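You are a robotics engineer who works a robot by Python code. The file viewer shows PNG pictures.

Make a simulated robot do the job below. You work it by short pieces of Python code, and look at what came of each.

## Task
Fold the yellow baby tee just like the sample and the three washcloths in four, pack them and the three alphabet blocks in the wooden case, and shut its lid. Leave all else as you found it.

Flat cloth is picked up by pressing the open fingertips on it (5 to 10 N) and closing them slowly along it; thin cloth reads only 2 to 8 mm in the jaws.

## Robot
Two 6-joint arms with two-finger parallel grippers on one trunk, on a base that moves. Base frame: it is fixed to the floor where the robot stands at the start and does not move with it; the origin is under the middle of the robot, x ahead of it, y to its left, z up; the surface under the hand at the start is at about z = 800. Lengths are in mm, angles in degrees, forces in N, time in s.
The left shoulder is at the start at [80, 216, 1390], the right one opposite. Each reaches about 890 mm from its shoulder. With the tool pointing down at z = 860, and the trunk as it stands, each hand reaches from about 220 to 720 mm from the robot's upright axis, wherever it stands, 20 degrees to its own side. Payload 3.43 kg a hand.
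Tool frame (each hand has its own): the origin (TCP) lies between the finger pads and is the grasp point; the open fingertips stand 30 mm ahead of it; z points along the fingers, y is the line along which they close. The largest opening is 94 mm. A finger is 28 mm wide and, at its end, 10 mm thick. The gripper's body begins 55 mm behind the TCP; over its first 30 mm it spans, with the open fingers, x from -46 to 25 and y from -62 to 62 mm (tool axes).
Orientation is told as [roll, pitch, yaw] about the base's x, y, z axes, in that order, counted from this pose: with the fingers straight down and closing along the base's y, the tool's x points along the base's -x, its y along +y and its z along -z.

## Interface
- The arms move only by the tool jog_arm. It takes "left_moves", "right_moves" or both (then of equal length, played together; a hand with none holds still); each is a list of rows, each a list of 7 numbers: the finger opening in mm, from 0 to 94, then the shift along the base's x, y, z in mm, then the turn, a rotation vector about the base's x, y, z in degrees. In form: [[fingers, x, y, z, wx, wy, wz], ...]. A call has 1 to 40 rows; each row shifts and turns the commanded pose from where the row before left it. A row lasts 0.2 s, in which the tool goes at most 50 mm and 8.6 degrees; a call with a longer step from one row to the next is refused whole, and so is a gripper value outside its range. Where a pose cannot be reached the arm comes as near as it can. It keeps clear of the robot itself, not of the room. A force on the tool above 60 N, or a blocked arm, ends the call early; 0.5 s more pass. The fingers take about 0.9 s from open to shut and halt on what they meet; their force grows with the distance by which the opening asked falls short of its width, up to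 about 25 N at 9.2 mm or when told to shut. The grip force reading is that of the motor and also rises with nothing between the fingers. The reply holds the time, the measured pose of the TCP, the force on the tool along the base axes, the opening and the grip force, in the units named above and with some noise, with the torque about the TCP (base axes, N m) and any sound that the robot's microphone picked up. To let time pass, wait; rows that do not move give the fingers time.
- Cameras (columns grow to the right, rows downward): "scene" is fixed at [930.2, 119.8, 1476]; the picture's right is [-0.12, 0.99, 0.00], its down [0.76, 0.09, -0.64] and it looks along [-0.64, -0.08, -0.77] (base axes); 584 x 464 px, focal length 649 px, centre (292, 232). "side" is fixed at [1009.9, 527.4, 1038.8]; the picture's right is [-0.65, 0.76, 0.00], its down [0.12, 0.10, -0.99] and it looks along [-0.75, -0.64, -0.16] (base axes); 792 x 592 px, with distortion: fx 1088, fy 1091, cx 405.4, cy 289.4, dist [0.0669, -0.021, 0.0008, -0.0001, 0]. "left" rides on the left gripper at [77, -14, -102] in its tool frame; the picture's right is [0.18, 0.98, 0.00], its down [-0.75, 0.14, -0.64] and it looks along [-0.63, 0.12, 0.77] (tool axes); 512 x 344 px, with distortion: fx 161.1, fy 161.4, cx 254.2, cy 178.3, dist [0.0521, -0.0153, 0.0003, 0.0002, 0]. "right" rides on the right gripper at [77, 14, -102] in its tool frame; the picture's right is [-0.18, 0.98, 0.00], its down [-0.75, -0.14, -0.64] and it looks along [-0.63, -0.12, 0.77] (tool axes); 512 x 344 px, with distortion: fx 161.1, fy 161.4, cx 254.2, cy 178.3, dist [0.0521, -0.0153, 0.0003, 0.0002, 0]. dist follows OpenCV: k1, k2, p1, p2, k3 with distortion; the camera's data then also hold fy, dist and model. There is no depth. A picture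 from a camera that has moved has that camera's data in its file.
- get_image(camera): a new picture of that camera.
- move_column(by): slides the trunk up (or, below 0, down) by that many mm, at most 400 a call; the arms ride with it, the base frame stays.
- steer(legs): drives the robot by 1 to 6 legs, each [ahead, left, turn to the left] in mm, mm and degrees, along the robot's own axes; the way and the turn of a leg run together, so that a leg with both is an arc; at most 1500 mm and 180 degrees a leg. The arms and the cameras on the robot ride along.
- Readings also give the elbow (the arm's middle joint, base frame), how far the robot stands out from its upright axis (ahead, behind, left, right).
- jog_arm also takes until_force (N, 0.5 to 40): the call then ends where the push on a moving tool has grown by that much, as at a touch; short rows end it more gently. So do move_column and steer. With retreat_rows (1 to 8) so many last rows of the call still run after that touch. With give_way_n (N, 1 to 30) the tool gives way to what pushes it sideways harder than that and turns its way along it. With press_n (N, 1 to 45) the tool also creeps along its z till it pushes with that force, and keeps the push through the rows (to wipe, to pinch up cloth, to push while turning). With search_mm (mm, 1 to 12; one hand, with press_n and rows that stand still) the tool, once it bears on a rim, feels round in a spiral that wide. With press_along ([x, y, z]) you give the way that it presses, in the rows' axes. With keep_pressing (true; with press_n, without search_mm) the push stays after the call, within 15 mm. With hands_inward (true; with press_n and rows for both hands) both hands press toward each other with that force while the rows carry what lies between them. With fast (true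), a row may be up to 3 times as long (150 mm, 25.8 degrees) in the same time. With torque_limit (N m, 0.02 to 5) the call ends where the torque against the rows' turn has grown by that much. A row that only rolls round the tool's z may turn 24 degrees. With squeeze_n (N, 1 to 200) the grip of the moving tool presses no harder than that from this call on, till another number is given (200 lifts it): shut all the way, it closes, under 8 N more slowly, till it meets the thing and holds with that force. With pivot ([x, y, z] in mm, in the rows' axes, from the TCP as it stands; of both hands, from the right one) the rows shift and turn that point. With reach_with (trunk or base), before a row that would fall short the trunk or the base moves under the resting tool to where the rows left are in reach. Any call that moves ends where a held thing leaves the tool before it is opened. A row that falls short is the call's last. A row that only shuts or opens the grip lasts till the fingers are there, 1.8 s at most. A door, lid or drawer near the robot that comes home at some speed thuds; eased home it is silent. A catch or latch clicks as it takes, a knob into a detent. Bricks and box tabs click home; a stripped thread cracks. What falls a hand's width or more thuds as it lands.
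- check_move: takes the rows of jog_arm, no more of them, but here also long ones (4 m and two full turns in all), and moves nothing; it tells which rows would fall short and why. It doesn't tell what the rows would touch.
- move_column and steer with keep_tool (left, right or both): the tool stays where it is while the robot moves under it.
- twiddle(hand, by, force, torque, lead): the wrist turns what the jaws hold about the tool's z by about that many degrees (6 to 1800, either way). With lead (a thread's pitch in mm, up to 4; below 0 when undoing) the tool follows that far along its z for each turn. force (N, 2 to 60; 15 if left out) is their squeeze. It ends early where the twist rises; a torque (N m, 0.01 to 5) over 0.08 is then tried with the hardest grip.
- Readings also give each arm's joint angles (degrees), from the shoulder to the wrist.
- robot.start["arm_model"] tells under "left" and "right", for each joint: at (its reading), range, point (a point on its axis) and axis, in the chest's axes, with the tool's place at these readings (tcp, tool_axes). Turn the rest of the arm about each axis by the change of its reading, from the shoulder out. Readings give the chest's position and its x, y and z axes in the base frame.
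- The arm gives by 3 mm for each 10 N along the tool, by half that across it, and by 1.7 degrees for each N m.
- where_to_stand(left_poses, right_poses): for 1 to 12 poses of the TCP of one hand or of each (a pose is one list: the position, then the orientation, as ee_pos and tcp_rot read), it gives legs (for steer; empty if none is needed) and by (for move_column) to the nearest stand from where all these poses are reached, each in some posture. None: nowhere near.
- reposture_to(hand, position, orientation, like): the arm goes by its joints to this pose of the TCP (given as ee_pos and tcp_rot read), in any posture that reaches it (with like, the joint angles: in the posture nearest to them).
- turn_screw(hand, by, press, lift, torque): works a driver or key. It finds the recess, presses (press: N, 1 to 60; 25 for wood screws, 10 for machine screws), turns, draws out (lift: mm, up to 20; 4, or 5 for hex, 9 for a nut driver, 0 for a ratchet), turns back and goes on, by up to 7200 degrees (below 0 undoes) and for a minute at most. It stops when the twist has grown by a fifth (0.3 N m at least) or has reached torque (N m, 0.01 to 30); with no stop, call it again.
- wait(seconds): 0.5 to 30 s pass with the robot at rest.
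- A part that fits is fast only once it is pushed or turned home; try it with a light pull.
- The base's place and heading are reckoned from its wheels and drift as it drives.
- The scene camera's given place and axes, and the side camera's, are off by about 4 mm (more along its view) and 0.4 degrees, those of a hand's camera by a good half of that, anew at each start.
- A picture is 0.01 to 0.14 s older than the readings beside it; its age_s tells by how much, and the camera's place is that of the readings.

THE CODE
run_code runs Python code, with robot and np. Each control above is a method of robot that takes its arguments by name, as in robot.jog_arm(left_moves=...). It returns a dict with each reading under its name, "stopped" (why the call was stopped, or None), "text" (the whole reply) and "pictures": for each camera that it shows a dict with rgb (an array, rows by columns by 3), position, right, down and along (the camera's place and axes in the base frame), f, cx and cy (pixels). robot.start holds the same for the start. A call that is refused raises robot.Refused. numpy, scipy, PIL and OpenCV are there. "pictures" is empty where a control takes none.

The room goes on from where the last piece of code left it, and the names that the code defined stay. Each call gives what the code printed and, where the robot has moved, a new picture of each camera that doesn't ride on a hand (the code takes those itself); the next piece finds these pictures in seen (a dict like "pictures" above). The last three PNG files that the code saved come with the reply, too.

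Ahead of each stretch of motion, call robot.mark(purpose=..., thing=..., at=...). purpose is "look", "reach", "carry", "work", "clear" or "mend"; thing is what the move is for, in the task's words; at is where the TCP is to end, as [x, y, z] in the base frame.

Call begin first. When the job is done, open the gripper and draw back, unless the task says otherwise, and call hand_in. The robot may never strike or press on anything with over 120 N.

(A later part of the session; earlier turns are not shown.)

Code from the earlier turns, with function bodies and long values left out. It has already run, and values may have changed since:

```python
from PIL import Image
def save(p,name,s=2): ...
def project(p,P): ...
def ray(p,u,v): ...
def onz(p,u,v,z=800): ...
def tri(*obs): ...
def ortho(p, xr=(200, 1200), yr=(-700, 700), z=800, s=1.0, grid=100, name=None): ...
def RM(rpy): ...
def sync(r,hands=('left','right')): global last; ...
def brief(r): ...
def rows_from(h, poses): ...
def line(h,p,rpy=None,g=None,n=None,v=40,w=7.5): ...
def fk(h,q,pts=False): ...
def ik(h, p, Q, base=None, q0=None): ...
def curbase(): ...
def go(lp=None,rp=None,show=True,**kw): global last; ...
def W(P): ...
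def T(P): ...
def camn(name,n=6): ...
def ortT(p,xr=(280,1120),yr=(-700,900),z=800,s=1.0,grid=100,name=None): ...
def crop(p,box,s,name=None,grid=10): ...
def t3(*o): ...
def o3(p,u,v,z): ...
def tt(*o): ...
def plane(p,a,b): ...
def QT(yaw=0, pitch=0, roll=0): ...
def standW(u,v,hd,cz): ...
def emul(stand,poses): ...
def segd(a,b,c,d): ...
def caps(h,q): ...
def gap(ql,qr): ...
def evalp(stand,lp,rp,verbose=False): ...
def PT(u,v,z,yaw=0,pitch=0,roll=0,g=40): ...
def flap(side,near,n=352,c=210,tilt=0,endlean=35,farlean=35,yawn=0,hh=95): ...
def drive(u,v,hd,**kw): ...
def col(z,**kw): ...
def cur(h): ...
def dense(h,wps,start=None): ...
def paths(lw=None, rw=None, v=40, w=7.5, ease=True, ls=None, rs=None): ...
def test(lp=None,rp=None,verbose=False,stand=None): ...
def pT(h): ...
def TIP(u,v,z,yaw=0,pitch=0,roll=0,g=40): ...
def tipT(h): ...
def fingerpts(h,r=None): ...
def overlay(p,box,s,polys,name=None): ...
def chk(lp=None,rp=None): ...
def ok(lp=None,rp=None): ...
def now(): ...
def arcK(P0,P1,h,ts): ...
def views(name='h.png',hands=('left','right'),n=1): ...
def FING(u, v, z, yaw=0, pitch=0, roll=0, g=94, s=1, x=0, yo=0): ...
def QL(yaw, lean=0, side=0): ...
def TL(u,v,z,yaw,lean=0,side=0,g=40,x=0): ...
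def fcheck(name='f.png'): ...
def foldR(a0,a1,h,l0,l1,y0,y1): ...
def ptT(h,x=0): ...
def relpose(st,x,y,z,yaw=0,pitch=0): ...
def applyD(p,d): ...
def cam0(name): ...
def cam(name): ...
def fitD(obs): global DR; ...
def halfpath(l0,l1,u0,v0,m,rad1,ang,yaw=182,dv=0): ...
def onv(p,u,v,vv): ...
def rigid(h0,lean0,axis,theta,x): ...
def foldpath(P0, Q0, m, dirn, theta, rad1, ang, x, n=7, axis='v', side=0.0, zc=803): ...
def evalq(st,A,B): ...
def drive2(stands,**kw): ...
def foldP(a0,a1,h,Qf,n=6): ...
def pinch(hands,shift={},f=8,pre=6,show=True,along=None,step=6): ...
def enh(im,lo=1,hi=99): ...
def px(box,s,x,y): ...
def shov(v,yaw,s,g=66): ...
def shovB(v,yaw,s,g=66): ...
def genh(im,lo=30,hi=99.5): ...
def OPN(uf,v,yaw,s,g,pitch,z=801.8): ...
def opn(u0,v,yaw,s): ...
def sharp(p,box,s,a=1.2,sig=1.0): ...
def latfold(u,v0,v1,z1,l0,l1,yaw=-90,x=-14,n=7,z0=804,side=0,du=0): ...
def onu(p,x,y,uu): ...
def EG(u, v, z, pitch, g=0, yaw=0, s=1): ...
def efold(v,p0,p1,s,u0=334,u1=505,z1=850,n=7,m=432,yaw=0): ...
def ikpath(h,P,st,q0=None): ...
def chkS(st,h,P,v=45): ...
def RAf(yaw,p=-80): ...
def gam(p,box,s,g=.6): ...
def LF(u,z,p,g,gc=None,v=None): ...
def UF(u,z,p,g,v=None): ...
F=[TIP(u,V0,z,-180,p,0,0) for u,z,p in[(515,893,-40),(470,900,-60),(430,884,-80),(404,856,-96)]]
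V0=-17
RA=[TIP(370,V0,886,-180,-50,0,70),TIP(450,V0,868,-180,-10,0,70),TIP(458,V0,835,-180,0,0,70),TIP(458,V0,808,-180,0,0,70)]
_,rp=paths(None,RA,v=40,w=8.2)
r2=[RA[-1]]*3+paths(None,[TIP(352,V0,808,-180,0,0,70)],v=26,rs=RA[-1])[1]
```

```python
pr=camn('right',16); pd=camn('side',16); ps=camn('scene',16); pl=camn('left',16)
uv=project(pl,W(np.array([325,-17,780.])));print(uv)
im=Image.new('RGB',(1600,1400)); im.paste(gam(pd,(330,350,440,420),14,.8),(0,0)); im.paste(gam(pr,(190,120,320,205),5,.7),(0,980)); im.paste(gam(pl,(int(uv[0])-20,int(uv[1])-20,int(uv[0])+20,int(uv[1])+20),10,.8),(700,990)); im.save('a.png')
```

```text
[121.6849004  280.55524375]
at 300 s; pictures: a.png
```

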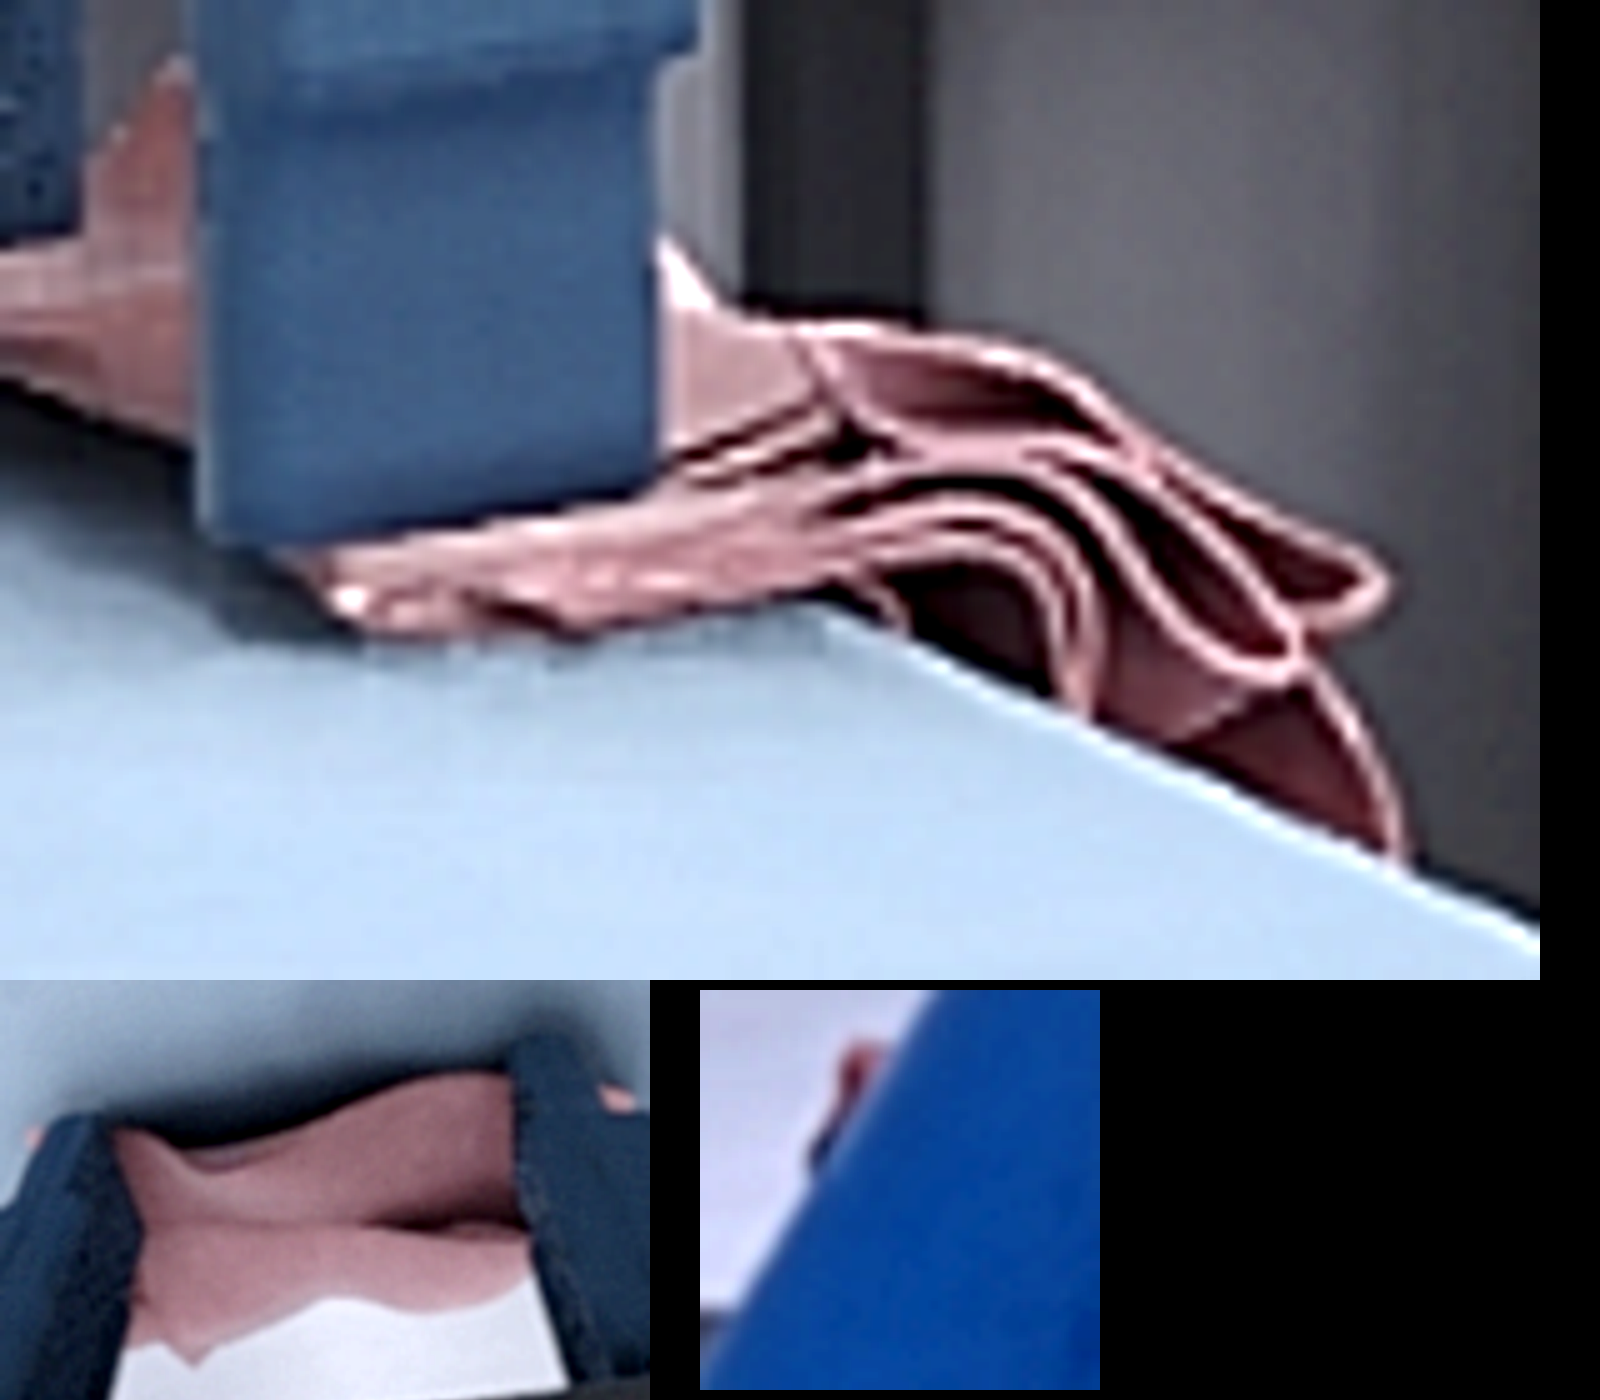

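```python
z=tipT('right')[2]
r2=paths(None,[TIP(470,V0,z,-180,0,0,70)],v=24)[1]
robot.mark(purpose='mend',thing='pink washcloth',at=r2[-1][0].tolist())
go(None,r2,press_n=8,show=False)
rp=paths(None,[TIP(474,V0,830,-180,0,0,70),TIP(480,V0-25,875,-160,-6,0,60)],v=30)[1]
if ok(None,rp): go(None,rp,show=False)
pr=camn('right',8); pd=camn('side',8); ps=camn('scene',8)
im=Image.new('RGB',(1600,1400)); im.paste(sharp(pd,(190,300,390,430),5,.5),(600,0)); im.paste(sharp(ps,(60,170,210,290),6,.5),(600,660)); im.paste(crop(pr,(150,40,350,220),3,grid=0),(0,0)); im.paste(ortT(ps,(290,530),(-130,110),z=808,s=2.5,grid=20),(0,800)); im.save('a.png')
```

```text
rows 5 ik err 0.0 gap 321 []
at 303 s; pictures: scene, side, a.png
```

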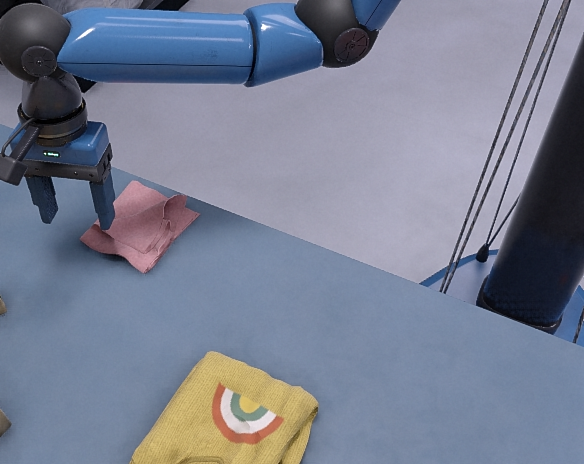

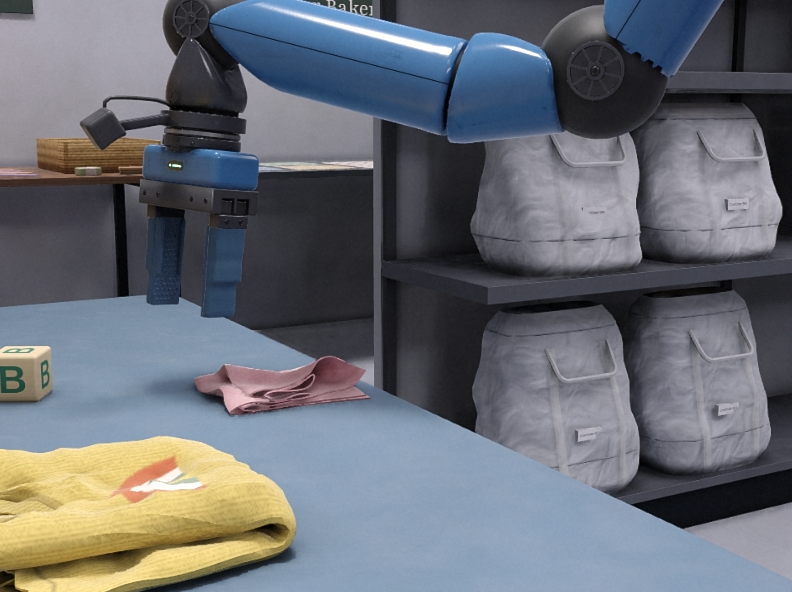

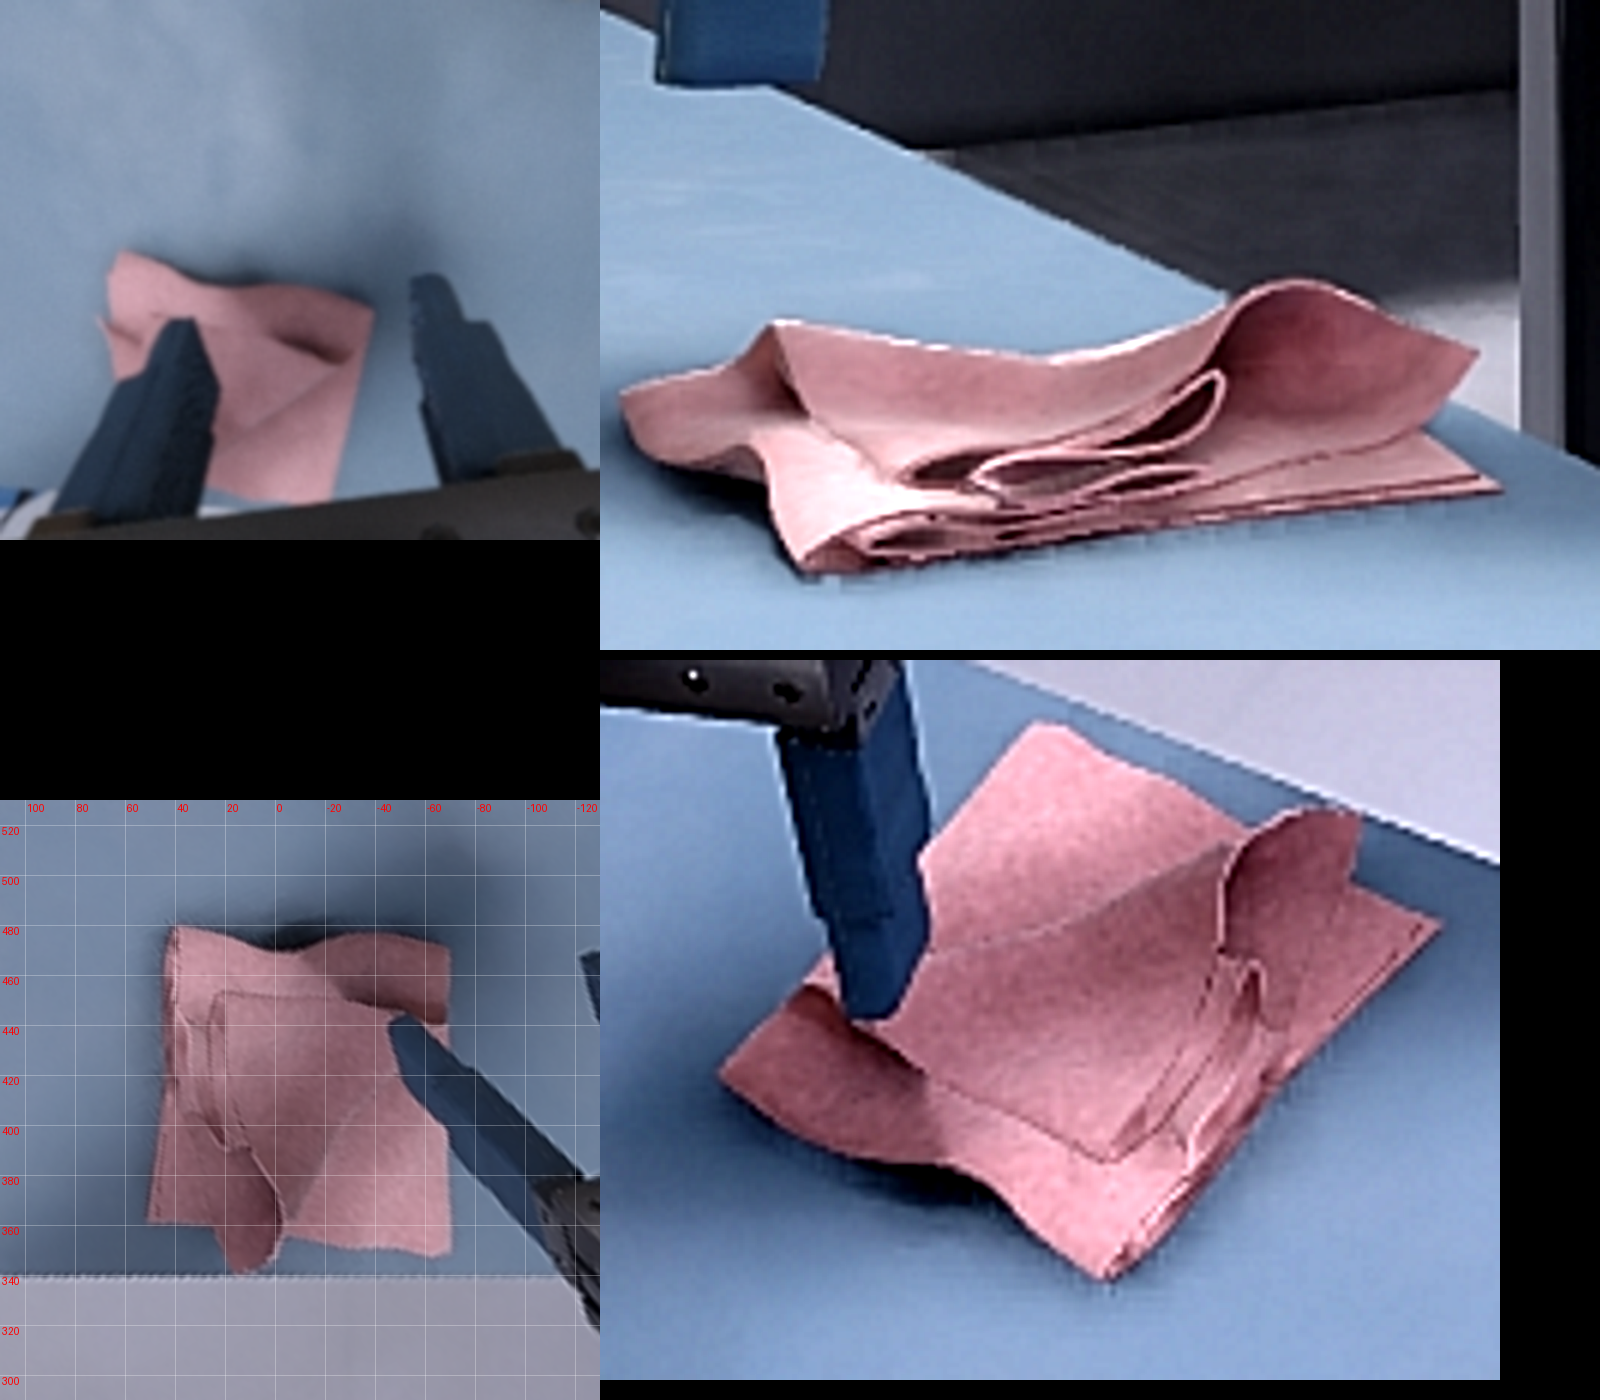

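```python
V0=-14
RA=[TIP(470,V0,835,-180,0,0,72),TIP(468,V0,808,-180,0,0,72)]
_,rp=paths(None,RA,v=30,w=8.2)
r2=[RA[-1]]*3+[TIP(u,V0,808,y,0,0,72) for u,y in[(463,-180.5),(452,-181.5),(441,-183),(435,-183.5)]]
V1=-24
RB=[TIP(432,V0,840,-175,-4,0,70),TIP(370,-20,885,-130,-36,0,66),EG(296,V1,868,-68,64,0,-1),EG(286,V1,820,-79,64,0,-1),EG(298,V1,803,-82,64,0,-1)]
_,r3=paths(None,RB,v=42,w=8.2,rs=r2[-1])
if ok(None,rp+r2+r3):
    robot.mark(purpose='mend',thing='pink washcloth',at=EG(331,V1,803,-82,64,0,-1)[0].tolist())
    go(None,rp,show=False); go(None,r2,press_n=8,show=False)
    _,r3=paths(None,RB,v=42,w=8.2); go(None,r3,show=False)
    pr=camn('right',8); pd=camn('side',4); ps=camn('scene',6)
    im=Image.new('RGB',(1500,1100)); im.paste(gam(pr,(190,0,330,200),5,.8),(0,0)); im.paste(sharp(pd,(270,340,430,440),5,.5),(700,0)); im.paste(ortT(ps,(290,490),(-130,110),z=802,s=3,grid=20),(700,500)); im.save('a.png')
```

```text
rows 29 ik err 0.0 gap 314 []
at 311 s; pictures: scene, side, a.png
```

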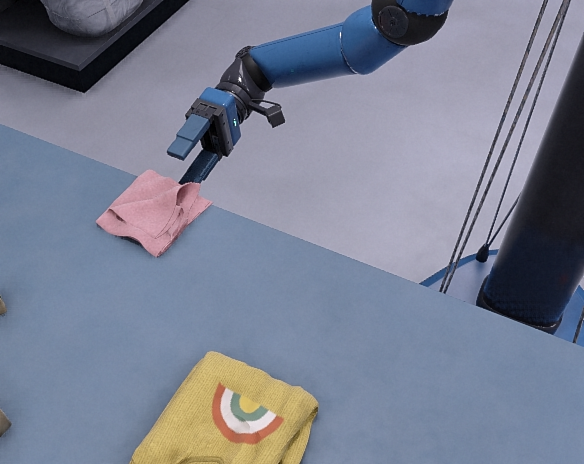

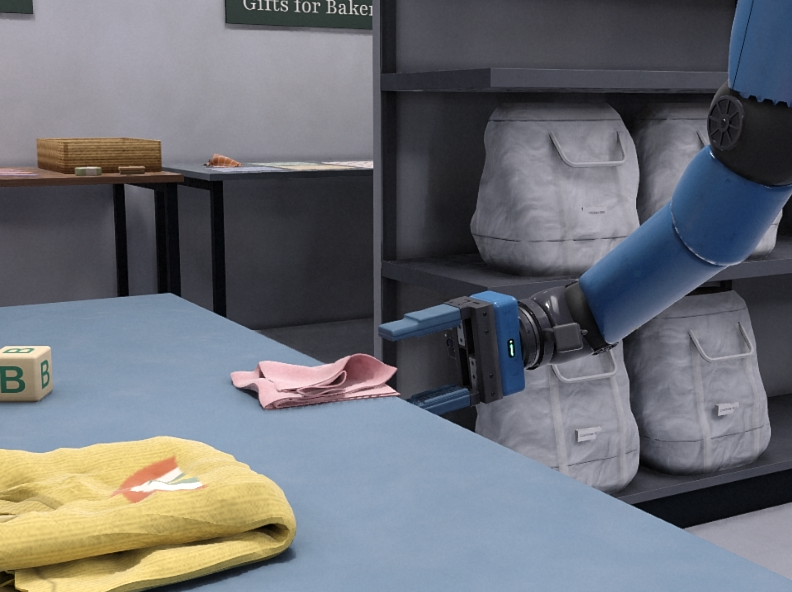

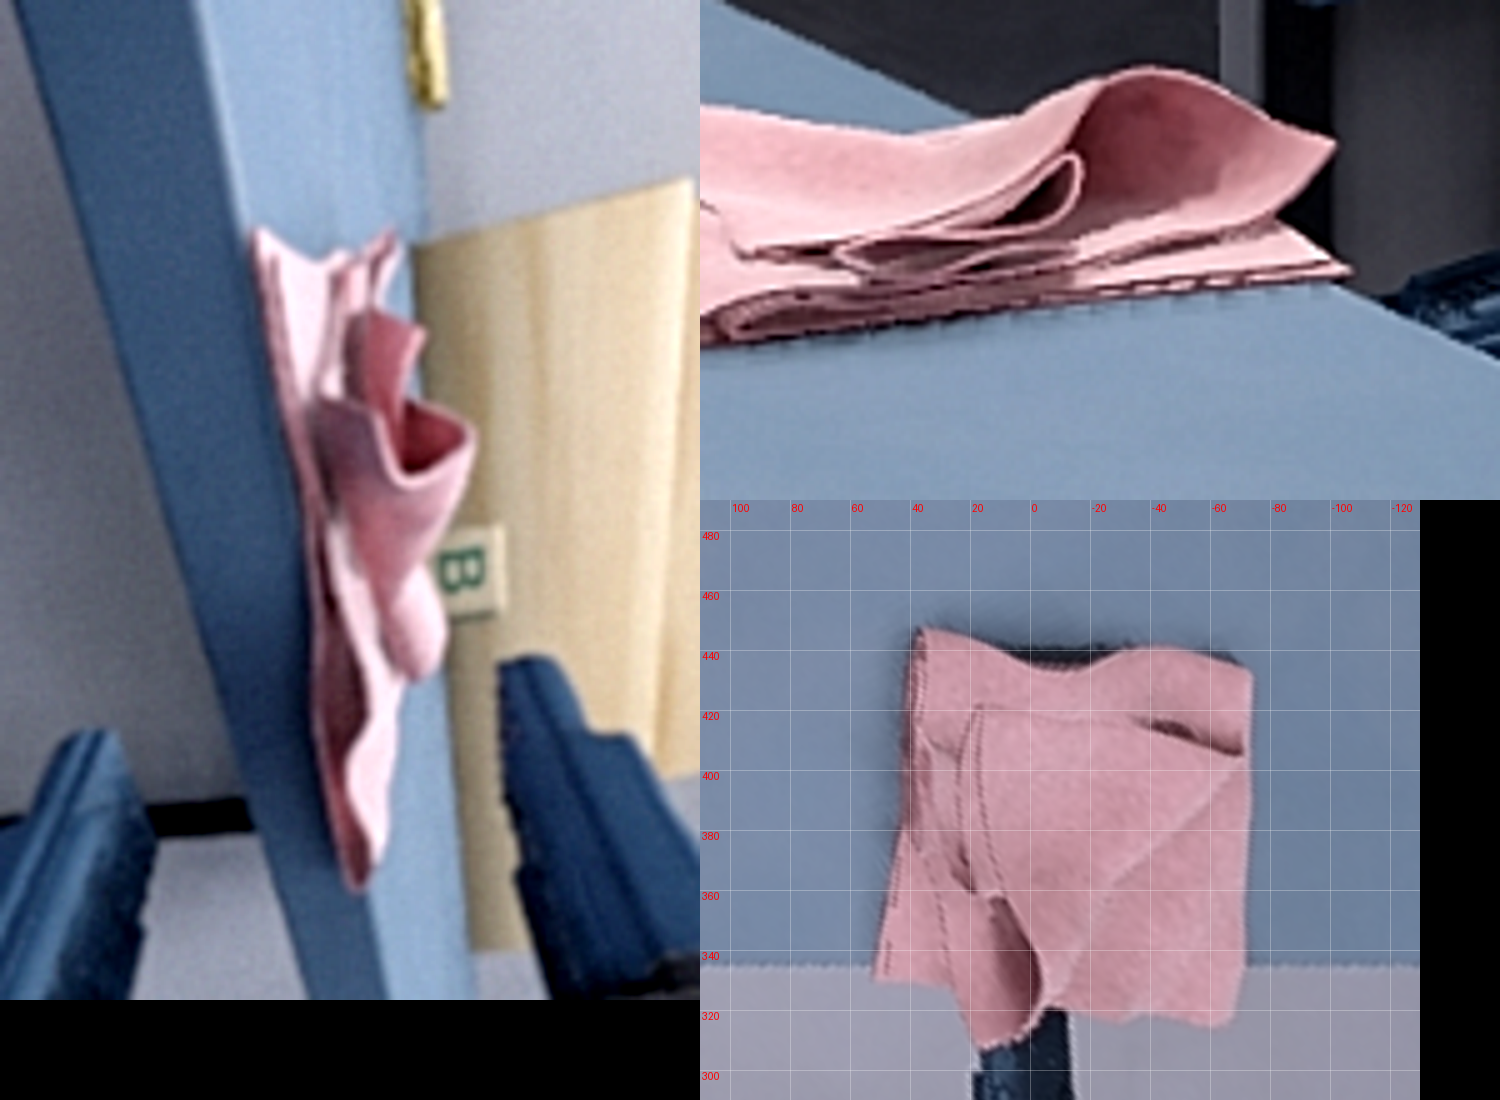

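```python
V1=-21
rp=[EG(u,V1,z,-82,g,0,-1) for u,z,g in[(310,803,56),(323,803,46),(331,803,36),(333,803.5,24),(333,803.5,12),(333,803.5,0),(333,803.5,0),(333,803.5,0)]]
if ok(None,rp):
    go(None,rp)
    pr=camn('right',8); pd=camn('side',4); ps=camn('scene',6)
    im=Image.new('RGB',(1500,1100)); im.paste(gam(pr,(190,0,330,200),5,.8),(0,0)); im.paste(sharp(pd,(270,340,430,440),5,.5),(700,0)); im.paste(ortT(ps,(290,490),(-130,110),z=802,s=3,grid=20),(700,500)); im.save('a.png')
```

```text
rows 8 ik err 0.0 gap 321 []
t 313.0 stopped None base [196.0, 483.1, -18.5] chest [193.4, 484.7, 1384.6]
  left [662.3, 704.7, 975.5] [18.9, -6.8, -90.9] F [0.0, 0.0, 0.5] w 49.5 gf 0.0 q [32.8, -8.6, 0.0, 132.7, 11.6, -107.0, -98.9]
  right [276.3, -120.8, 805.1] [82.2, 0.1, -109.7] F [-2.0, 3.6, 5.5] w 2.7 gf 24.8 q [92.0, 6.0, 0.0, 53.0, 82.7, -86.8, -30.8]
at 313 s; pictures: scene, side, a.png
```

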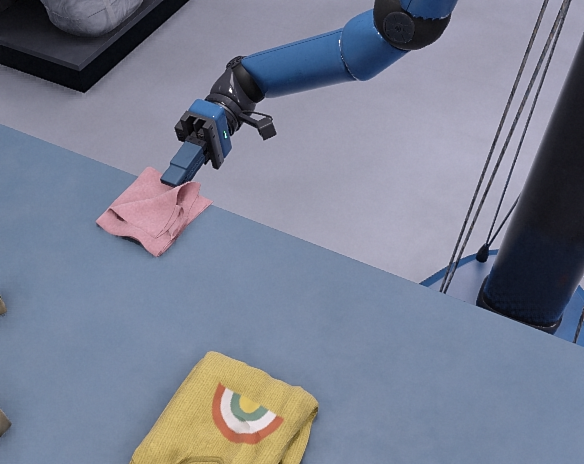

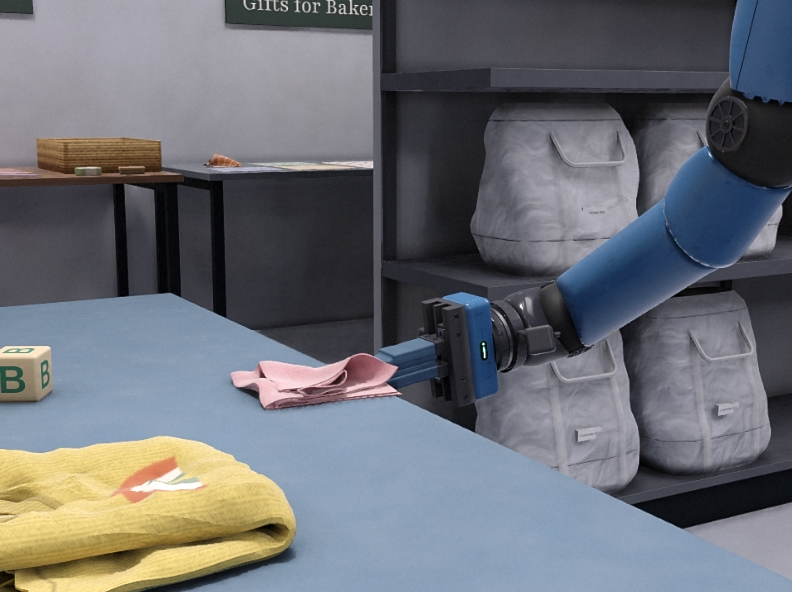

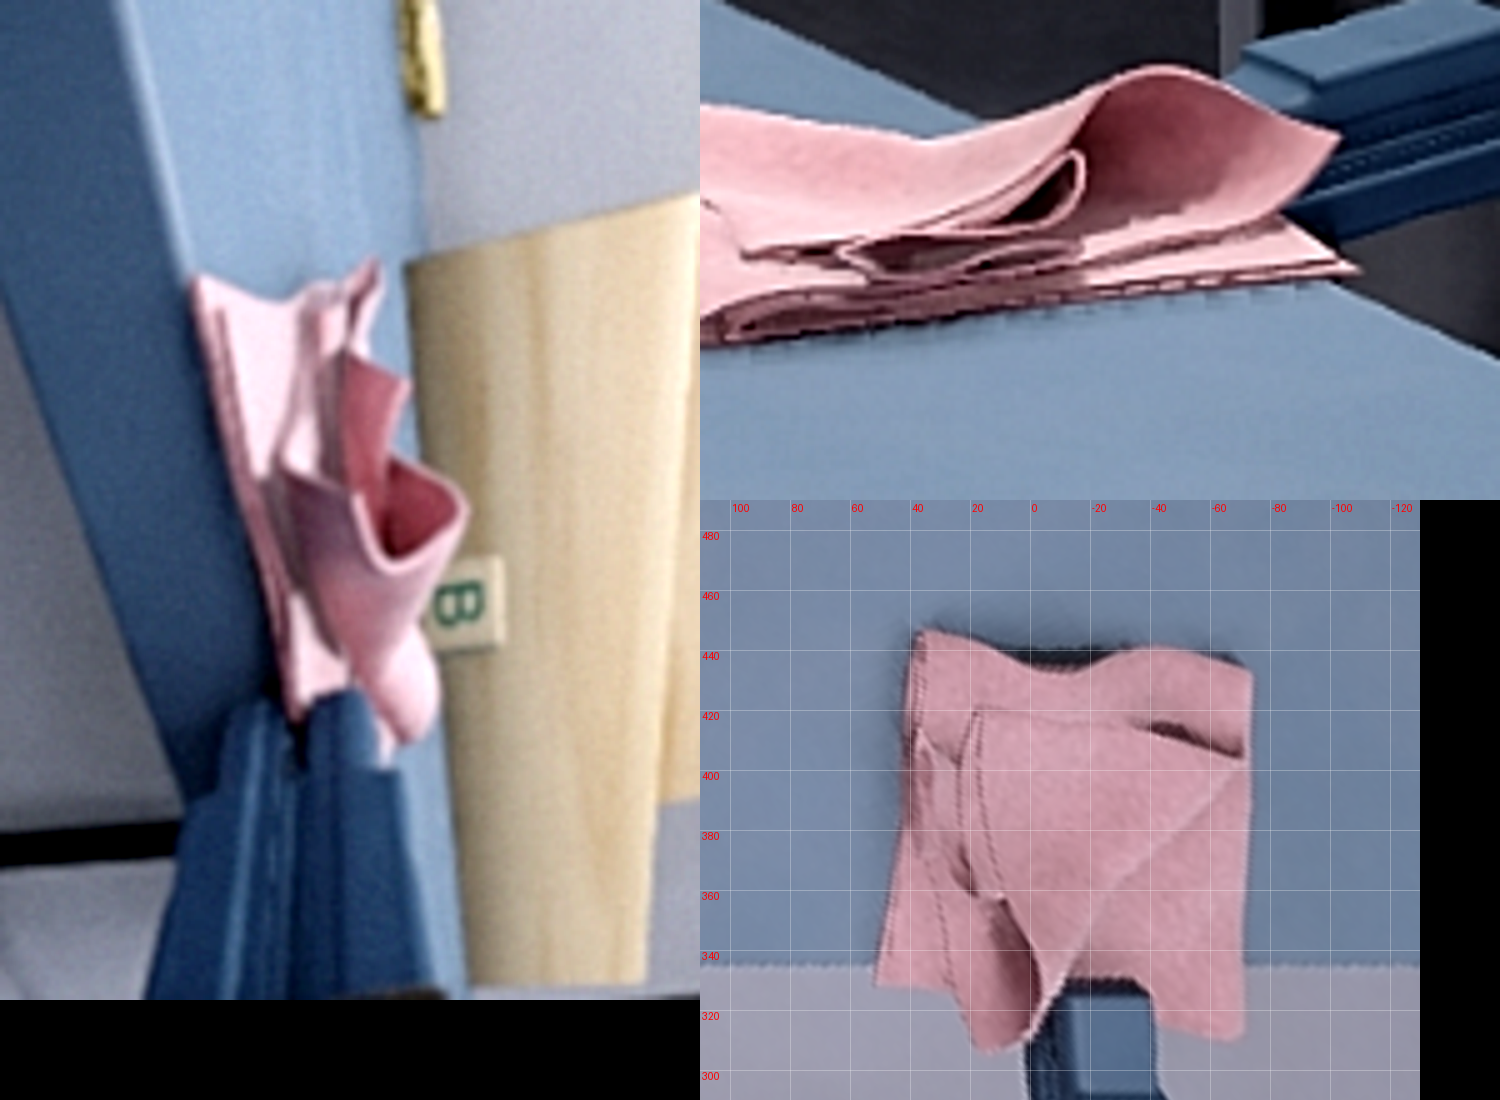

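```python
RA=[EG(u,V1,z,p,0,0,-1) for u,z,p in[(336,830,-76),(365,900,-55),(395,990,-42),(400,1068,-42)]]
_,rp=paths(None,RA,v=34)
if ok(None,rp):
    robot.mark(purpose='mend',thing='pink washcloth',at=RA[-1][0].tolist())
    go(None,rp); pd=camn('side',4); ps=camn('scene',4); pr=camn('right',4)
    im=Image.new('RGB',(1500,1100)); im.paste(sharp(pd,(220,90,440,430),3,.5),(0,0)); im.paste(sharp(ps,(20,20,220,260),4,.5),(700,0)); im.save('a.png')
```

```text
rows 10 ik err 0.0 gap 321 []
t 315.4 stopped None base [196.1, 483.1, -18.5] chest [194.3, 483.8, 1384.6]
  left [663.0, 704.1, 975.4] [18.8, -6.8, -90.9] F [0.1, 0.4, 0.5] w 49.5 gf 0.0 q [32.8, -8.5, 0.0, 132.7, 11.6, -107.0, -98.9]
  right [350.3, -146.4, 1086.4] [42.4, -0.1, -110.0] F [0.0, 2.4, 1.1] w 2.7 gf 25.3 q [68.3, 11.0, 0.0, 124.8, 41.3, -110.1, 46.8]
at 318 s; pictures: scene, side, a.png
```

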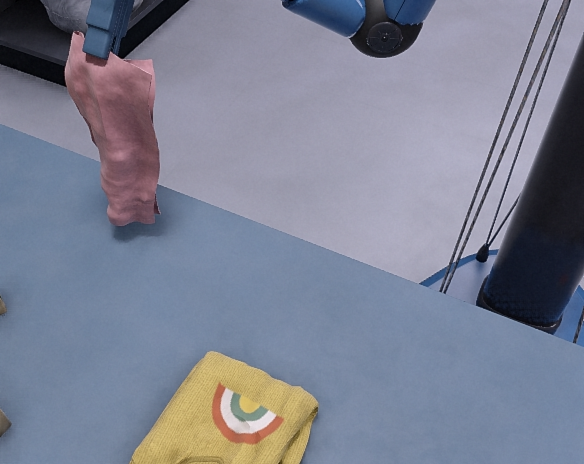

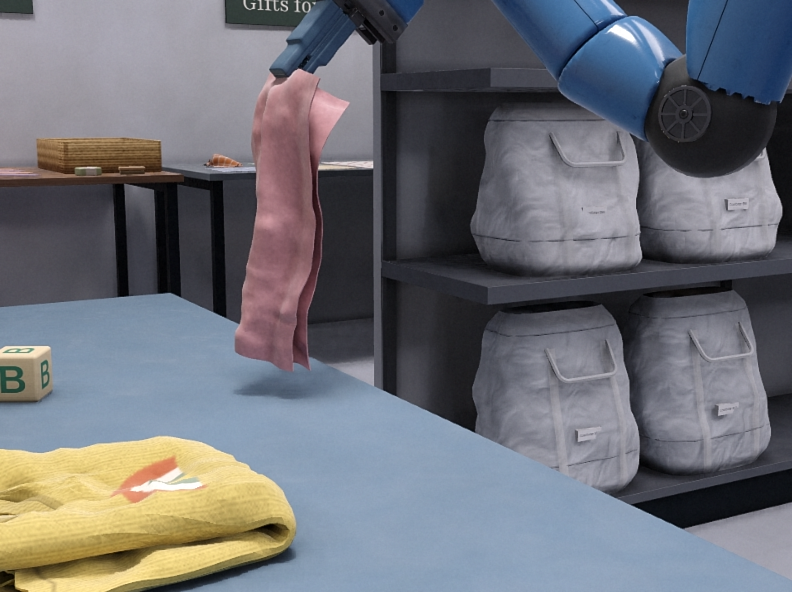

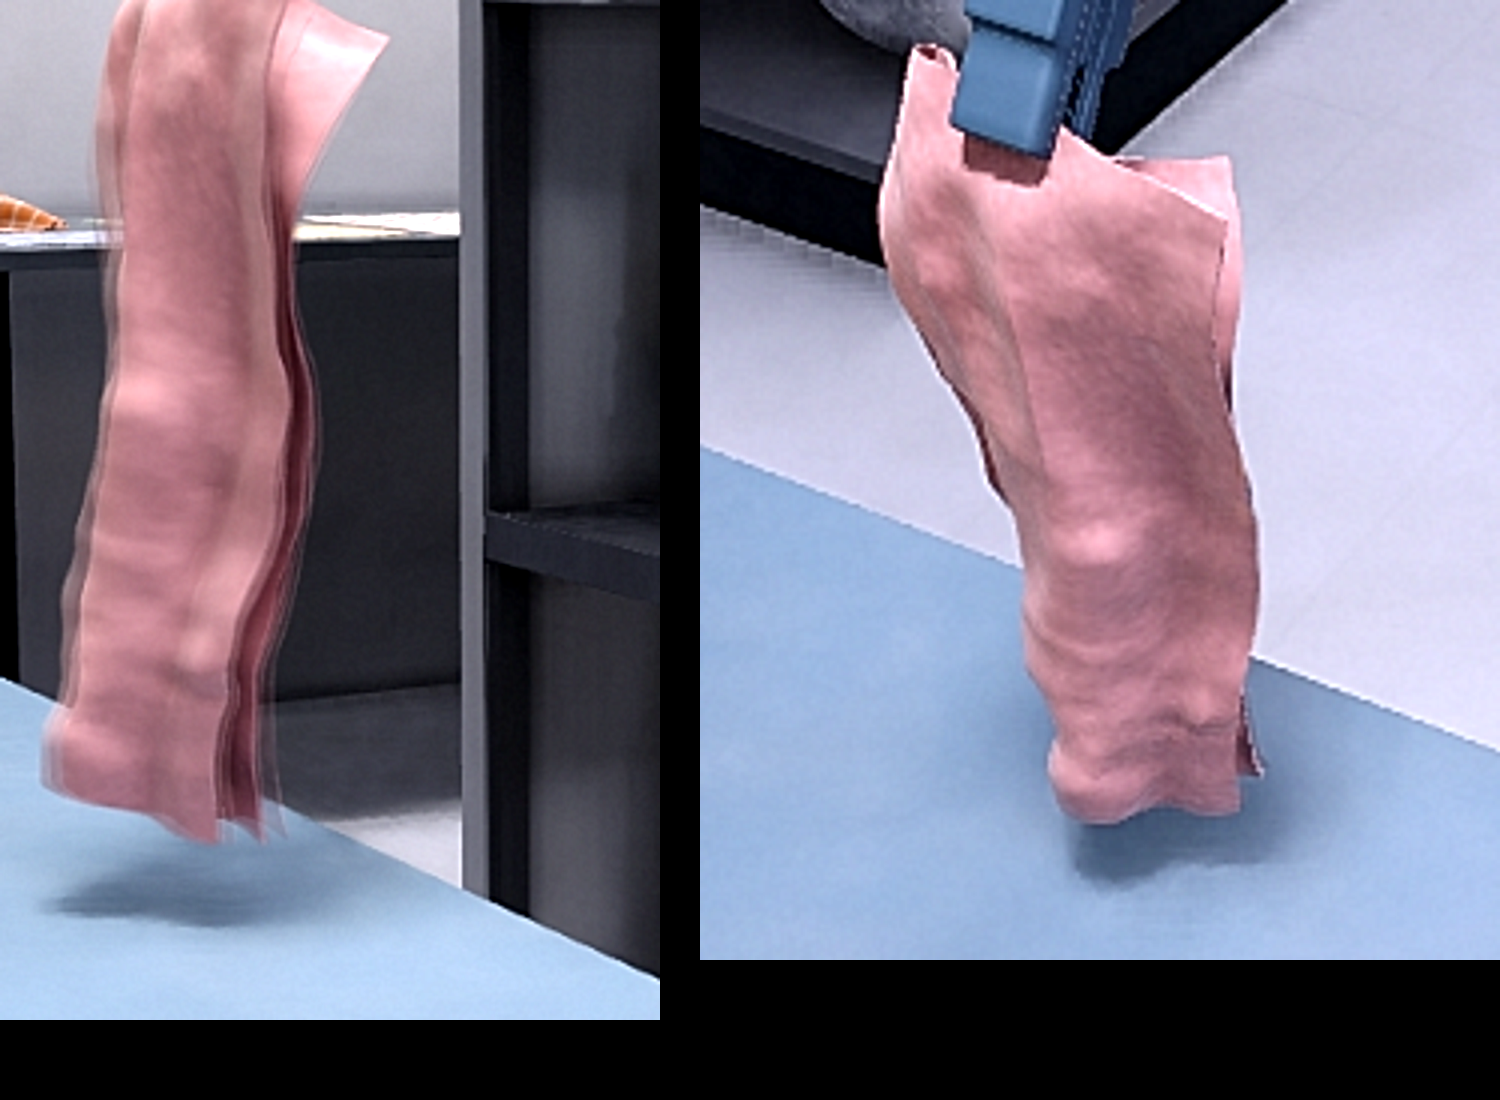

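```python
pd=camn('side',1); ps=camn('scene',1); pr=camn('right',1); pl=camn('left',2)
uv=project(pl,W(np.array([400,-21,950.])));print(uv)
im=Image.new('RGB',(1700,1100)); im.paste(crop(pd,(220,50,380,410),3,grid=0),(0,0)); im.paste(crop(ps,(50,20,190,250),4,grid=0),(480,0)); im.paste(crop(pr,(110,40,330,230),3,grid=0),(1040,0)); im.paste(crop(pl,(int(uv[0])-40,int(uv[1])-40,int(uv[0])+40,int(uv[1])+40),6,grid=0),(1040,600)); im.save('a.png')
```

```text
[136.91741192 326.11742685]
at 318 s; pictures: a.png
```

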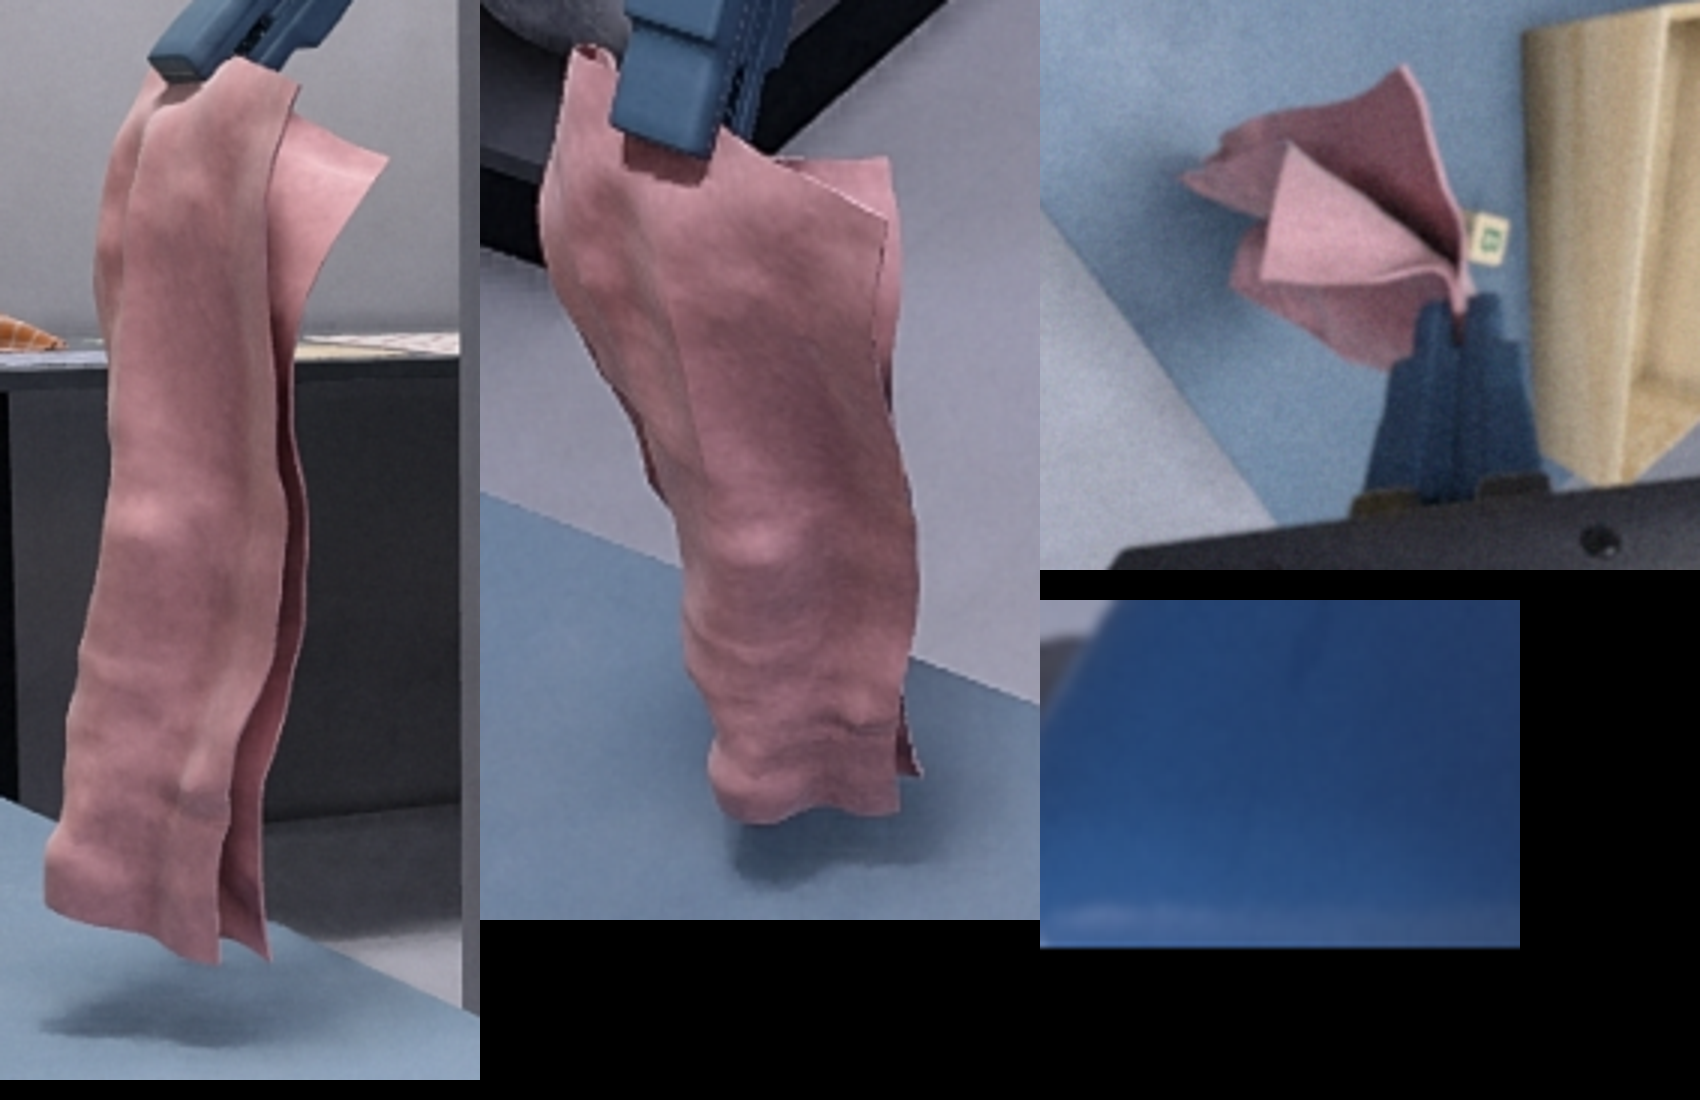

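```python
RA=[EG(u,V1,z,p,0,0,-1) for u,z,p in[(394,1046,-34),(420,1012,-22),(470,965,-9),(528,915,0)]]
_,rp=paths(None,RA,v=20)
if ok(None,rp):
    robot.mark(purpose='work',thing='pink washcloth',at=EG(400,V1,822,-45,0,0,-1)[0].tolist())
    go(None,rp,show=False); pd=camn('side',2); ps=camn('scene',2); pr=camn('right',4)
    im=Image.new('RGB',(1700,1200)); im.paste(sharp(pd,(90,240,400,440),3,.5),(0,0)); im.paste(ortT(ps,(320,560),(-130,110),z=803,s=2.5,grid=20),(0,600)); im.paste(ortT(pr,(320,560),(-130,110),z=803,s=2.5,grid=20),(620,600)); im.paste(crop(pr,(80,40,330,230),3,grid=0),(940,0)); im.save('a.png')
```

```text
rows 12 ik err 7.5 gap 321 [(1, 0, 3), (2, 0, 6), (3, 0, 8), (4, 0, 5), (5, 0, 3)]
at 318 s; pictures: scene, side
```

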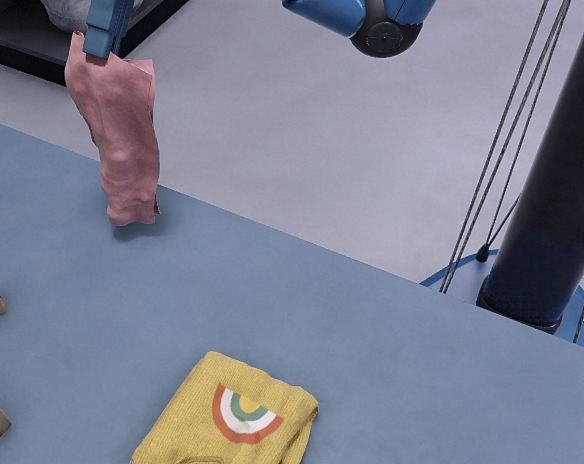

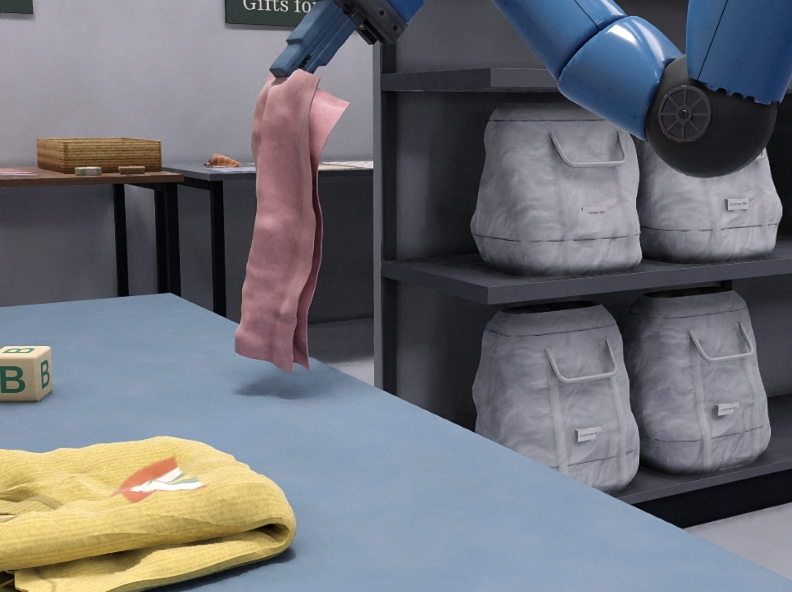

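```python
RA=[EG(u,V1,z,p,0,0,-1) for u,z,p in[(394,1046,-36),(420,1012,-26),(470,965,-12),(528,915,0)]]
_,rp=paths(None,RA,v=20)
def look4(pdbox=(90,240,400,440),ur=(320,560),vr=(-130,110),h='right',z=803):
    pd=camn('side',2); ps=camn('scene',2); pr=camn(h,4)
    im=Image.new('RGB',(1700,1200)); im.paste(sharp(pd,pdbox,3,.5),(0,0)); s=600/max(ur[1]-ur[0],vr[1]-vr[0])
    im.paste(ortT(ps,ur,vr,z=z,s=s,grid=20),(0,600)); im.paste(ortT(pr,ur,vr,z=z,s=s,grid=20),(620,600)); im.paste(crop(pr,(80,20,330,220),3,grid=0),(940,0)); im.save('a.png')
    return pd,ps,pr
if ok(None,rp):
    robot.mark(purpose='work',thing='pink washcloth',at=EG(400,V1,822,-45,0,0,-1)[0].tolist())
    go(None,rp,show=False); pd,ps,pr=look4()
```

```text
rows 12 ik err 0.0 gap 321 []
at 321 s; pictures: scene, side, a.png
```

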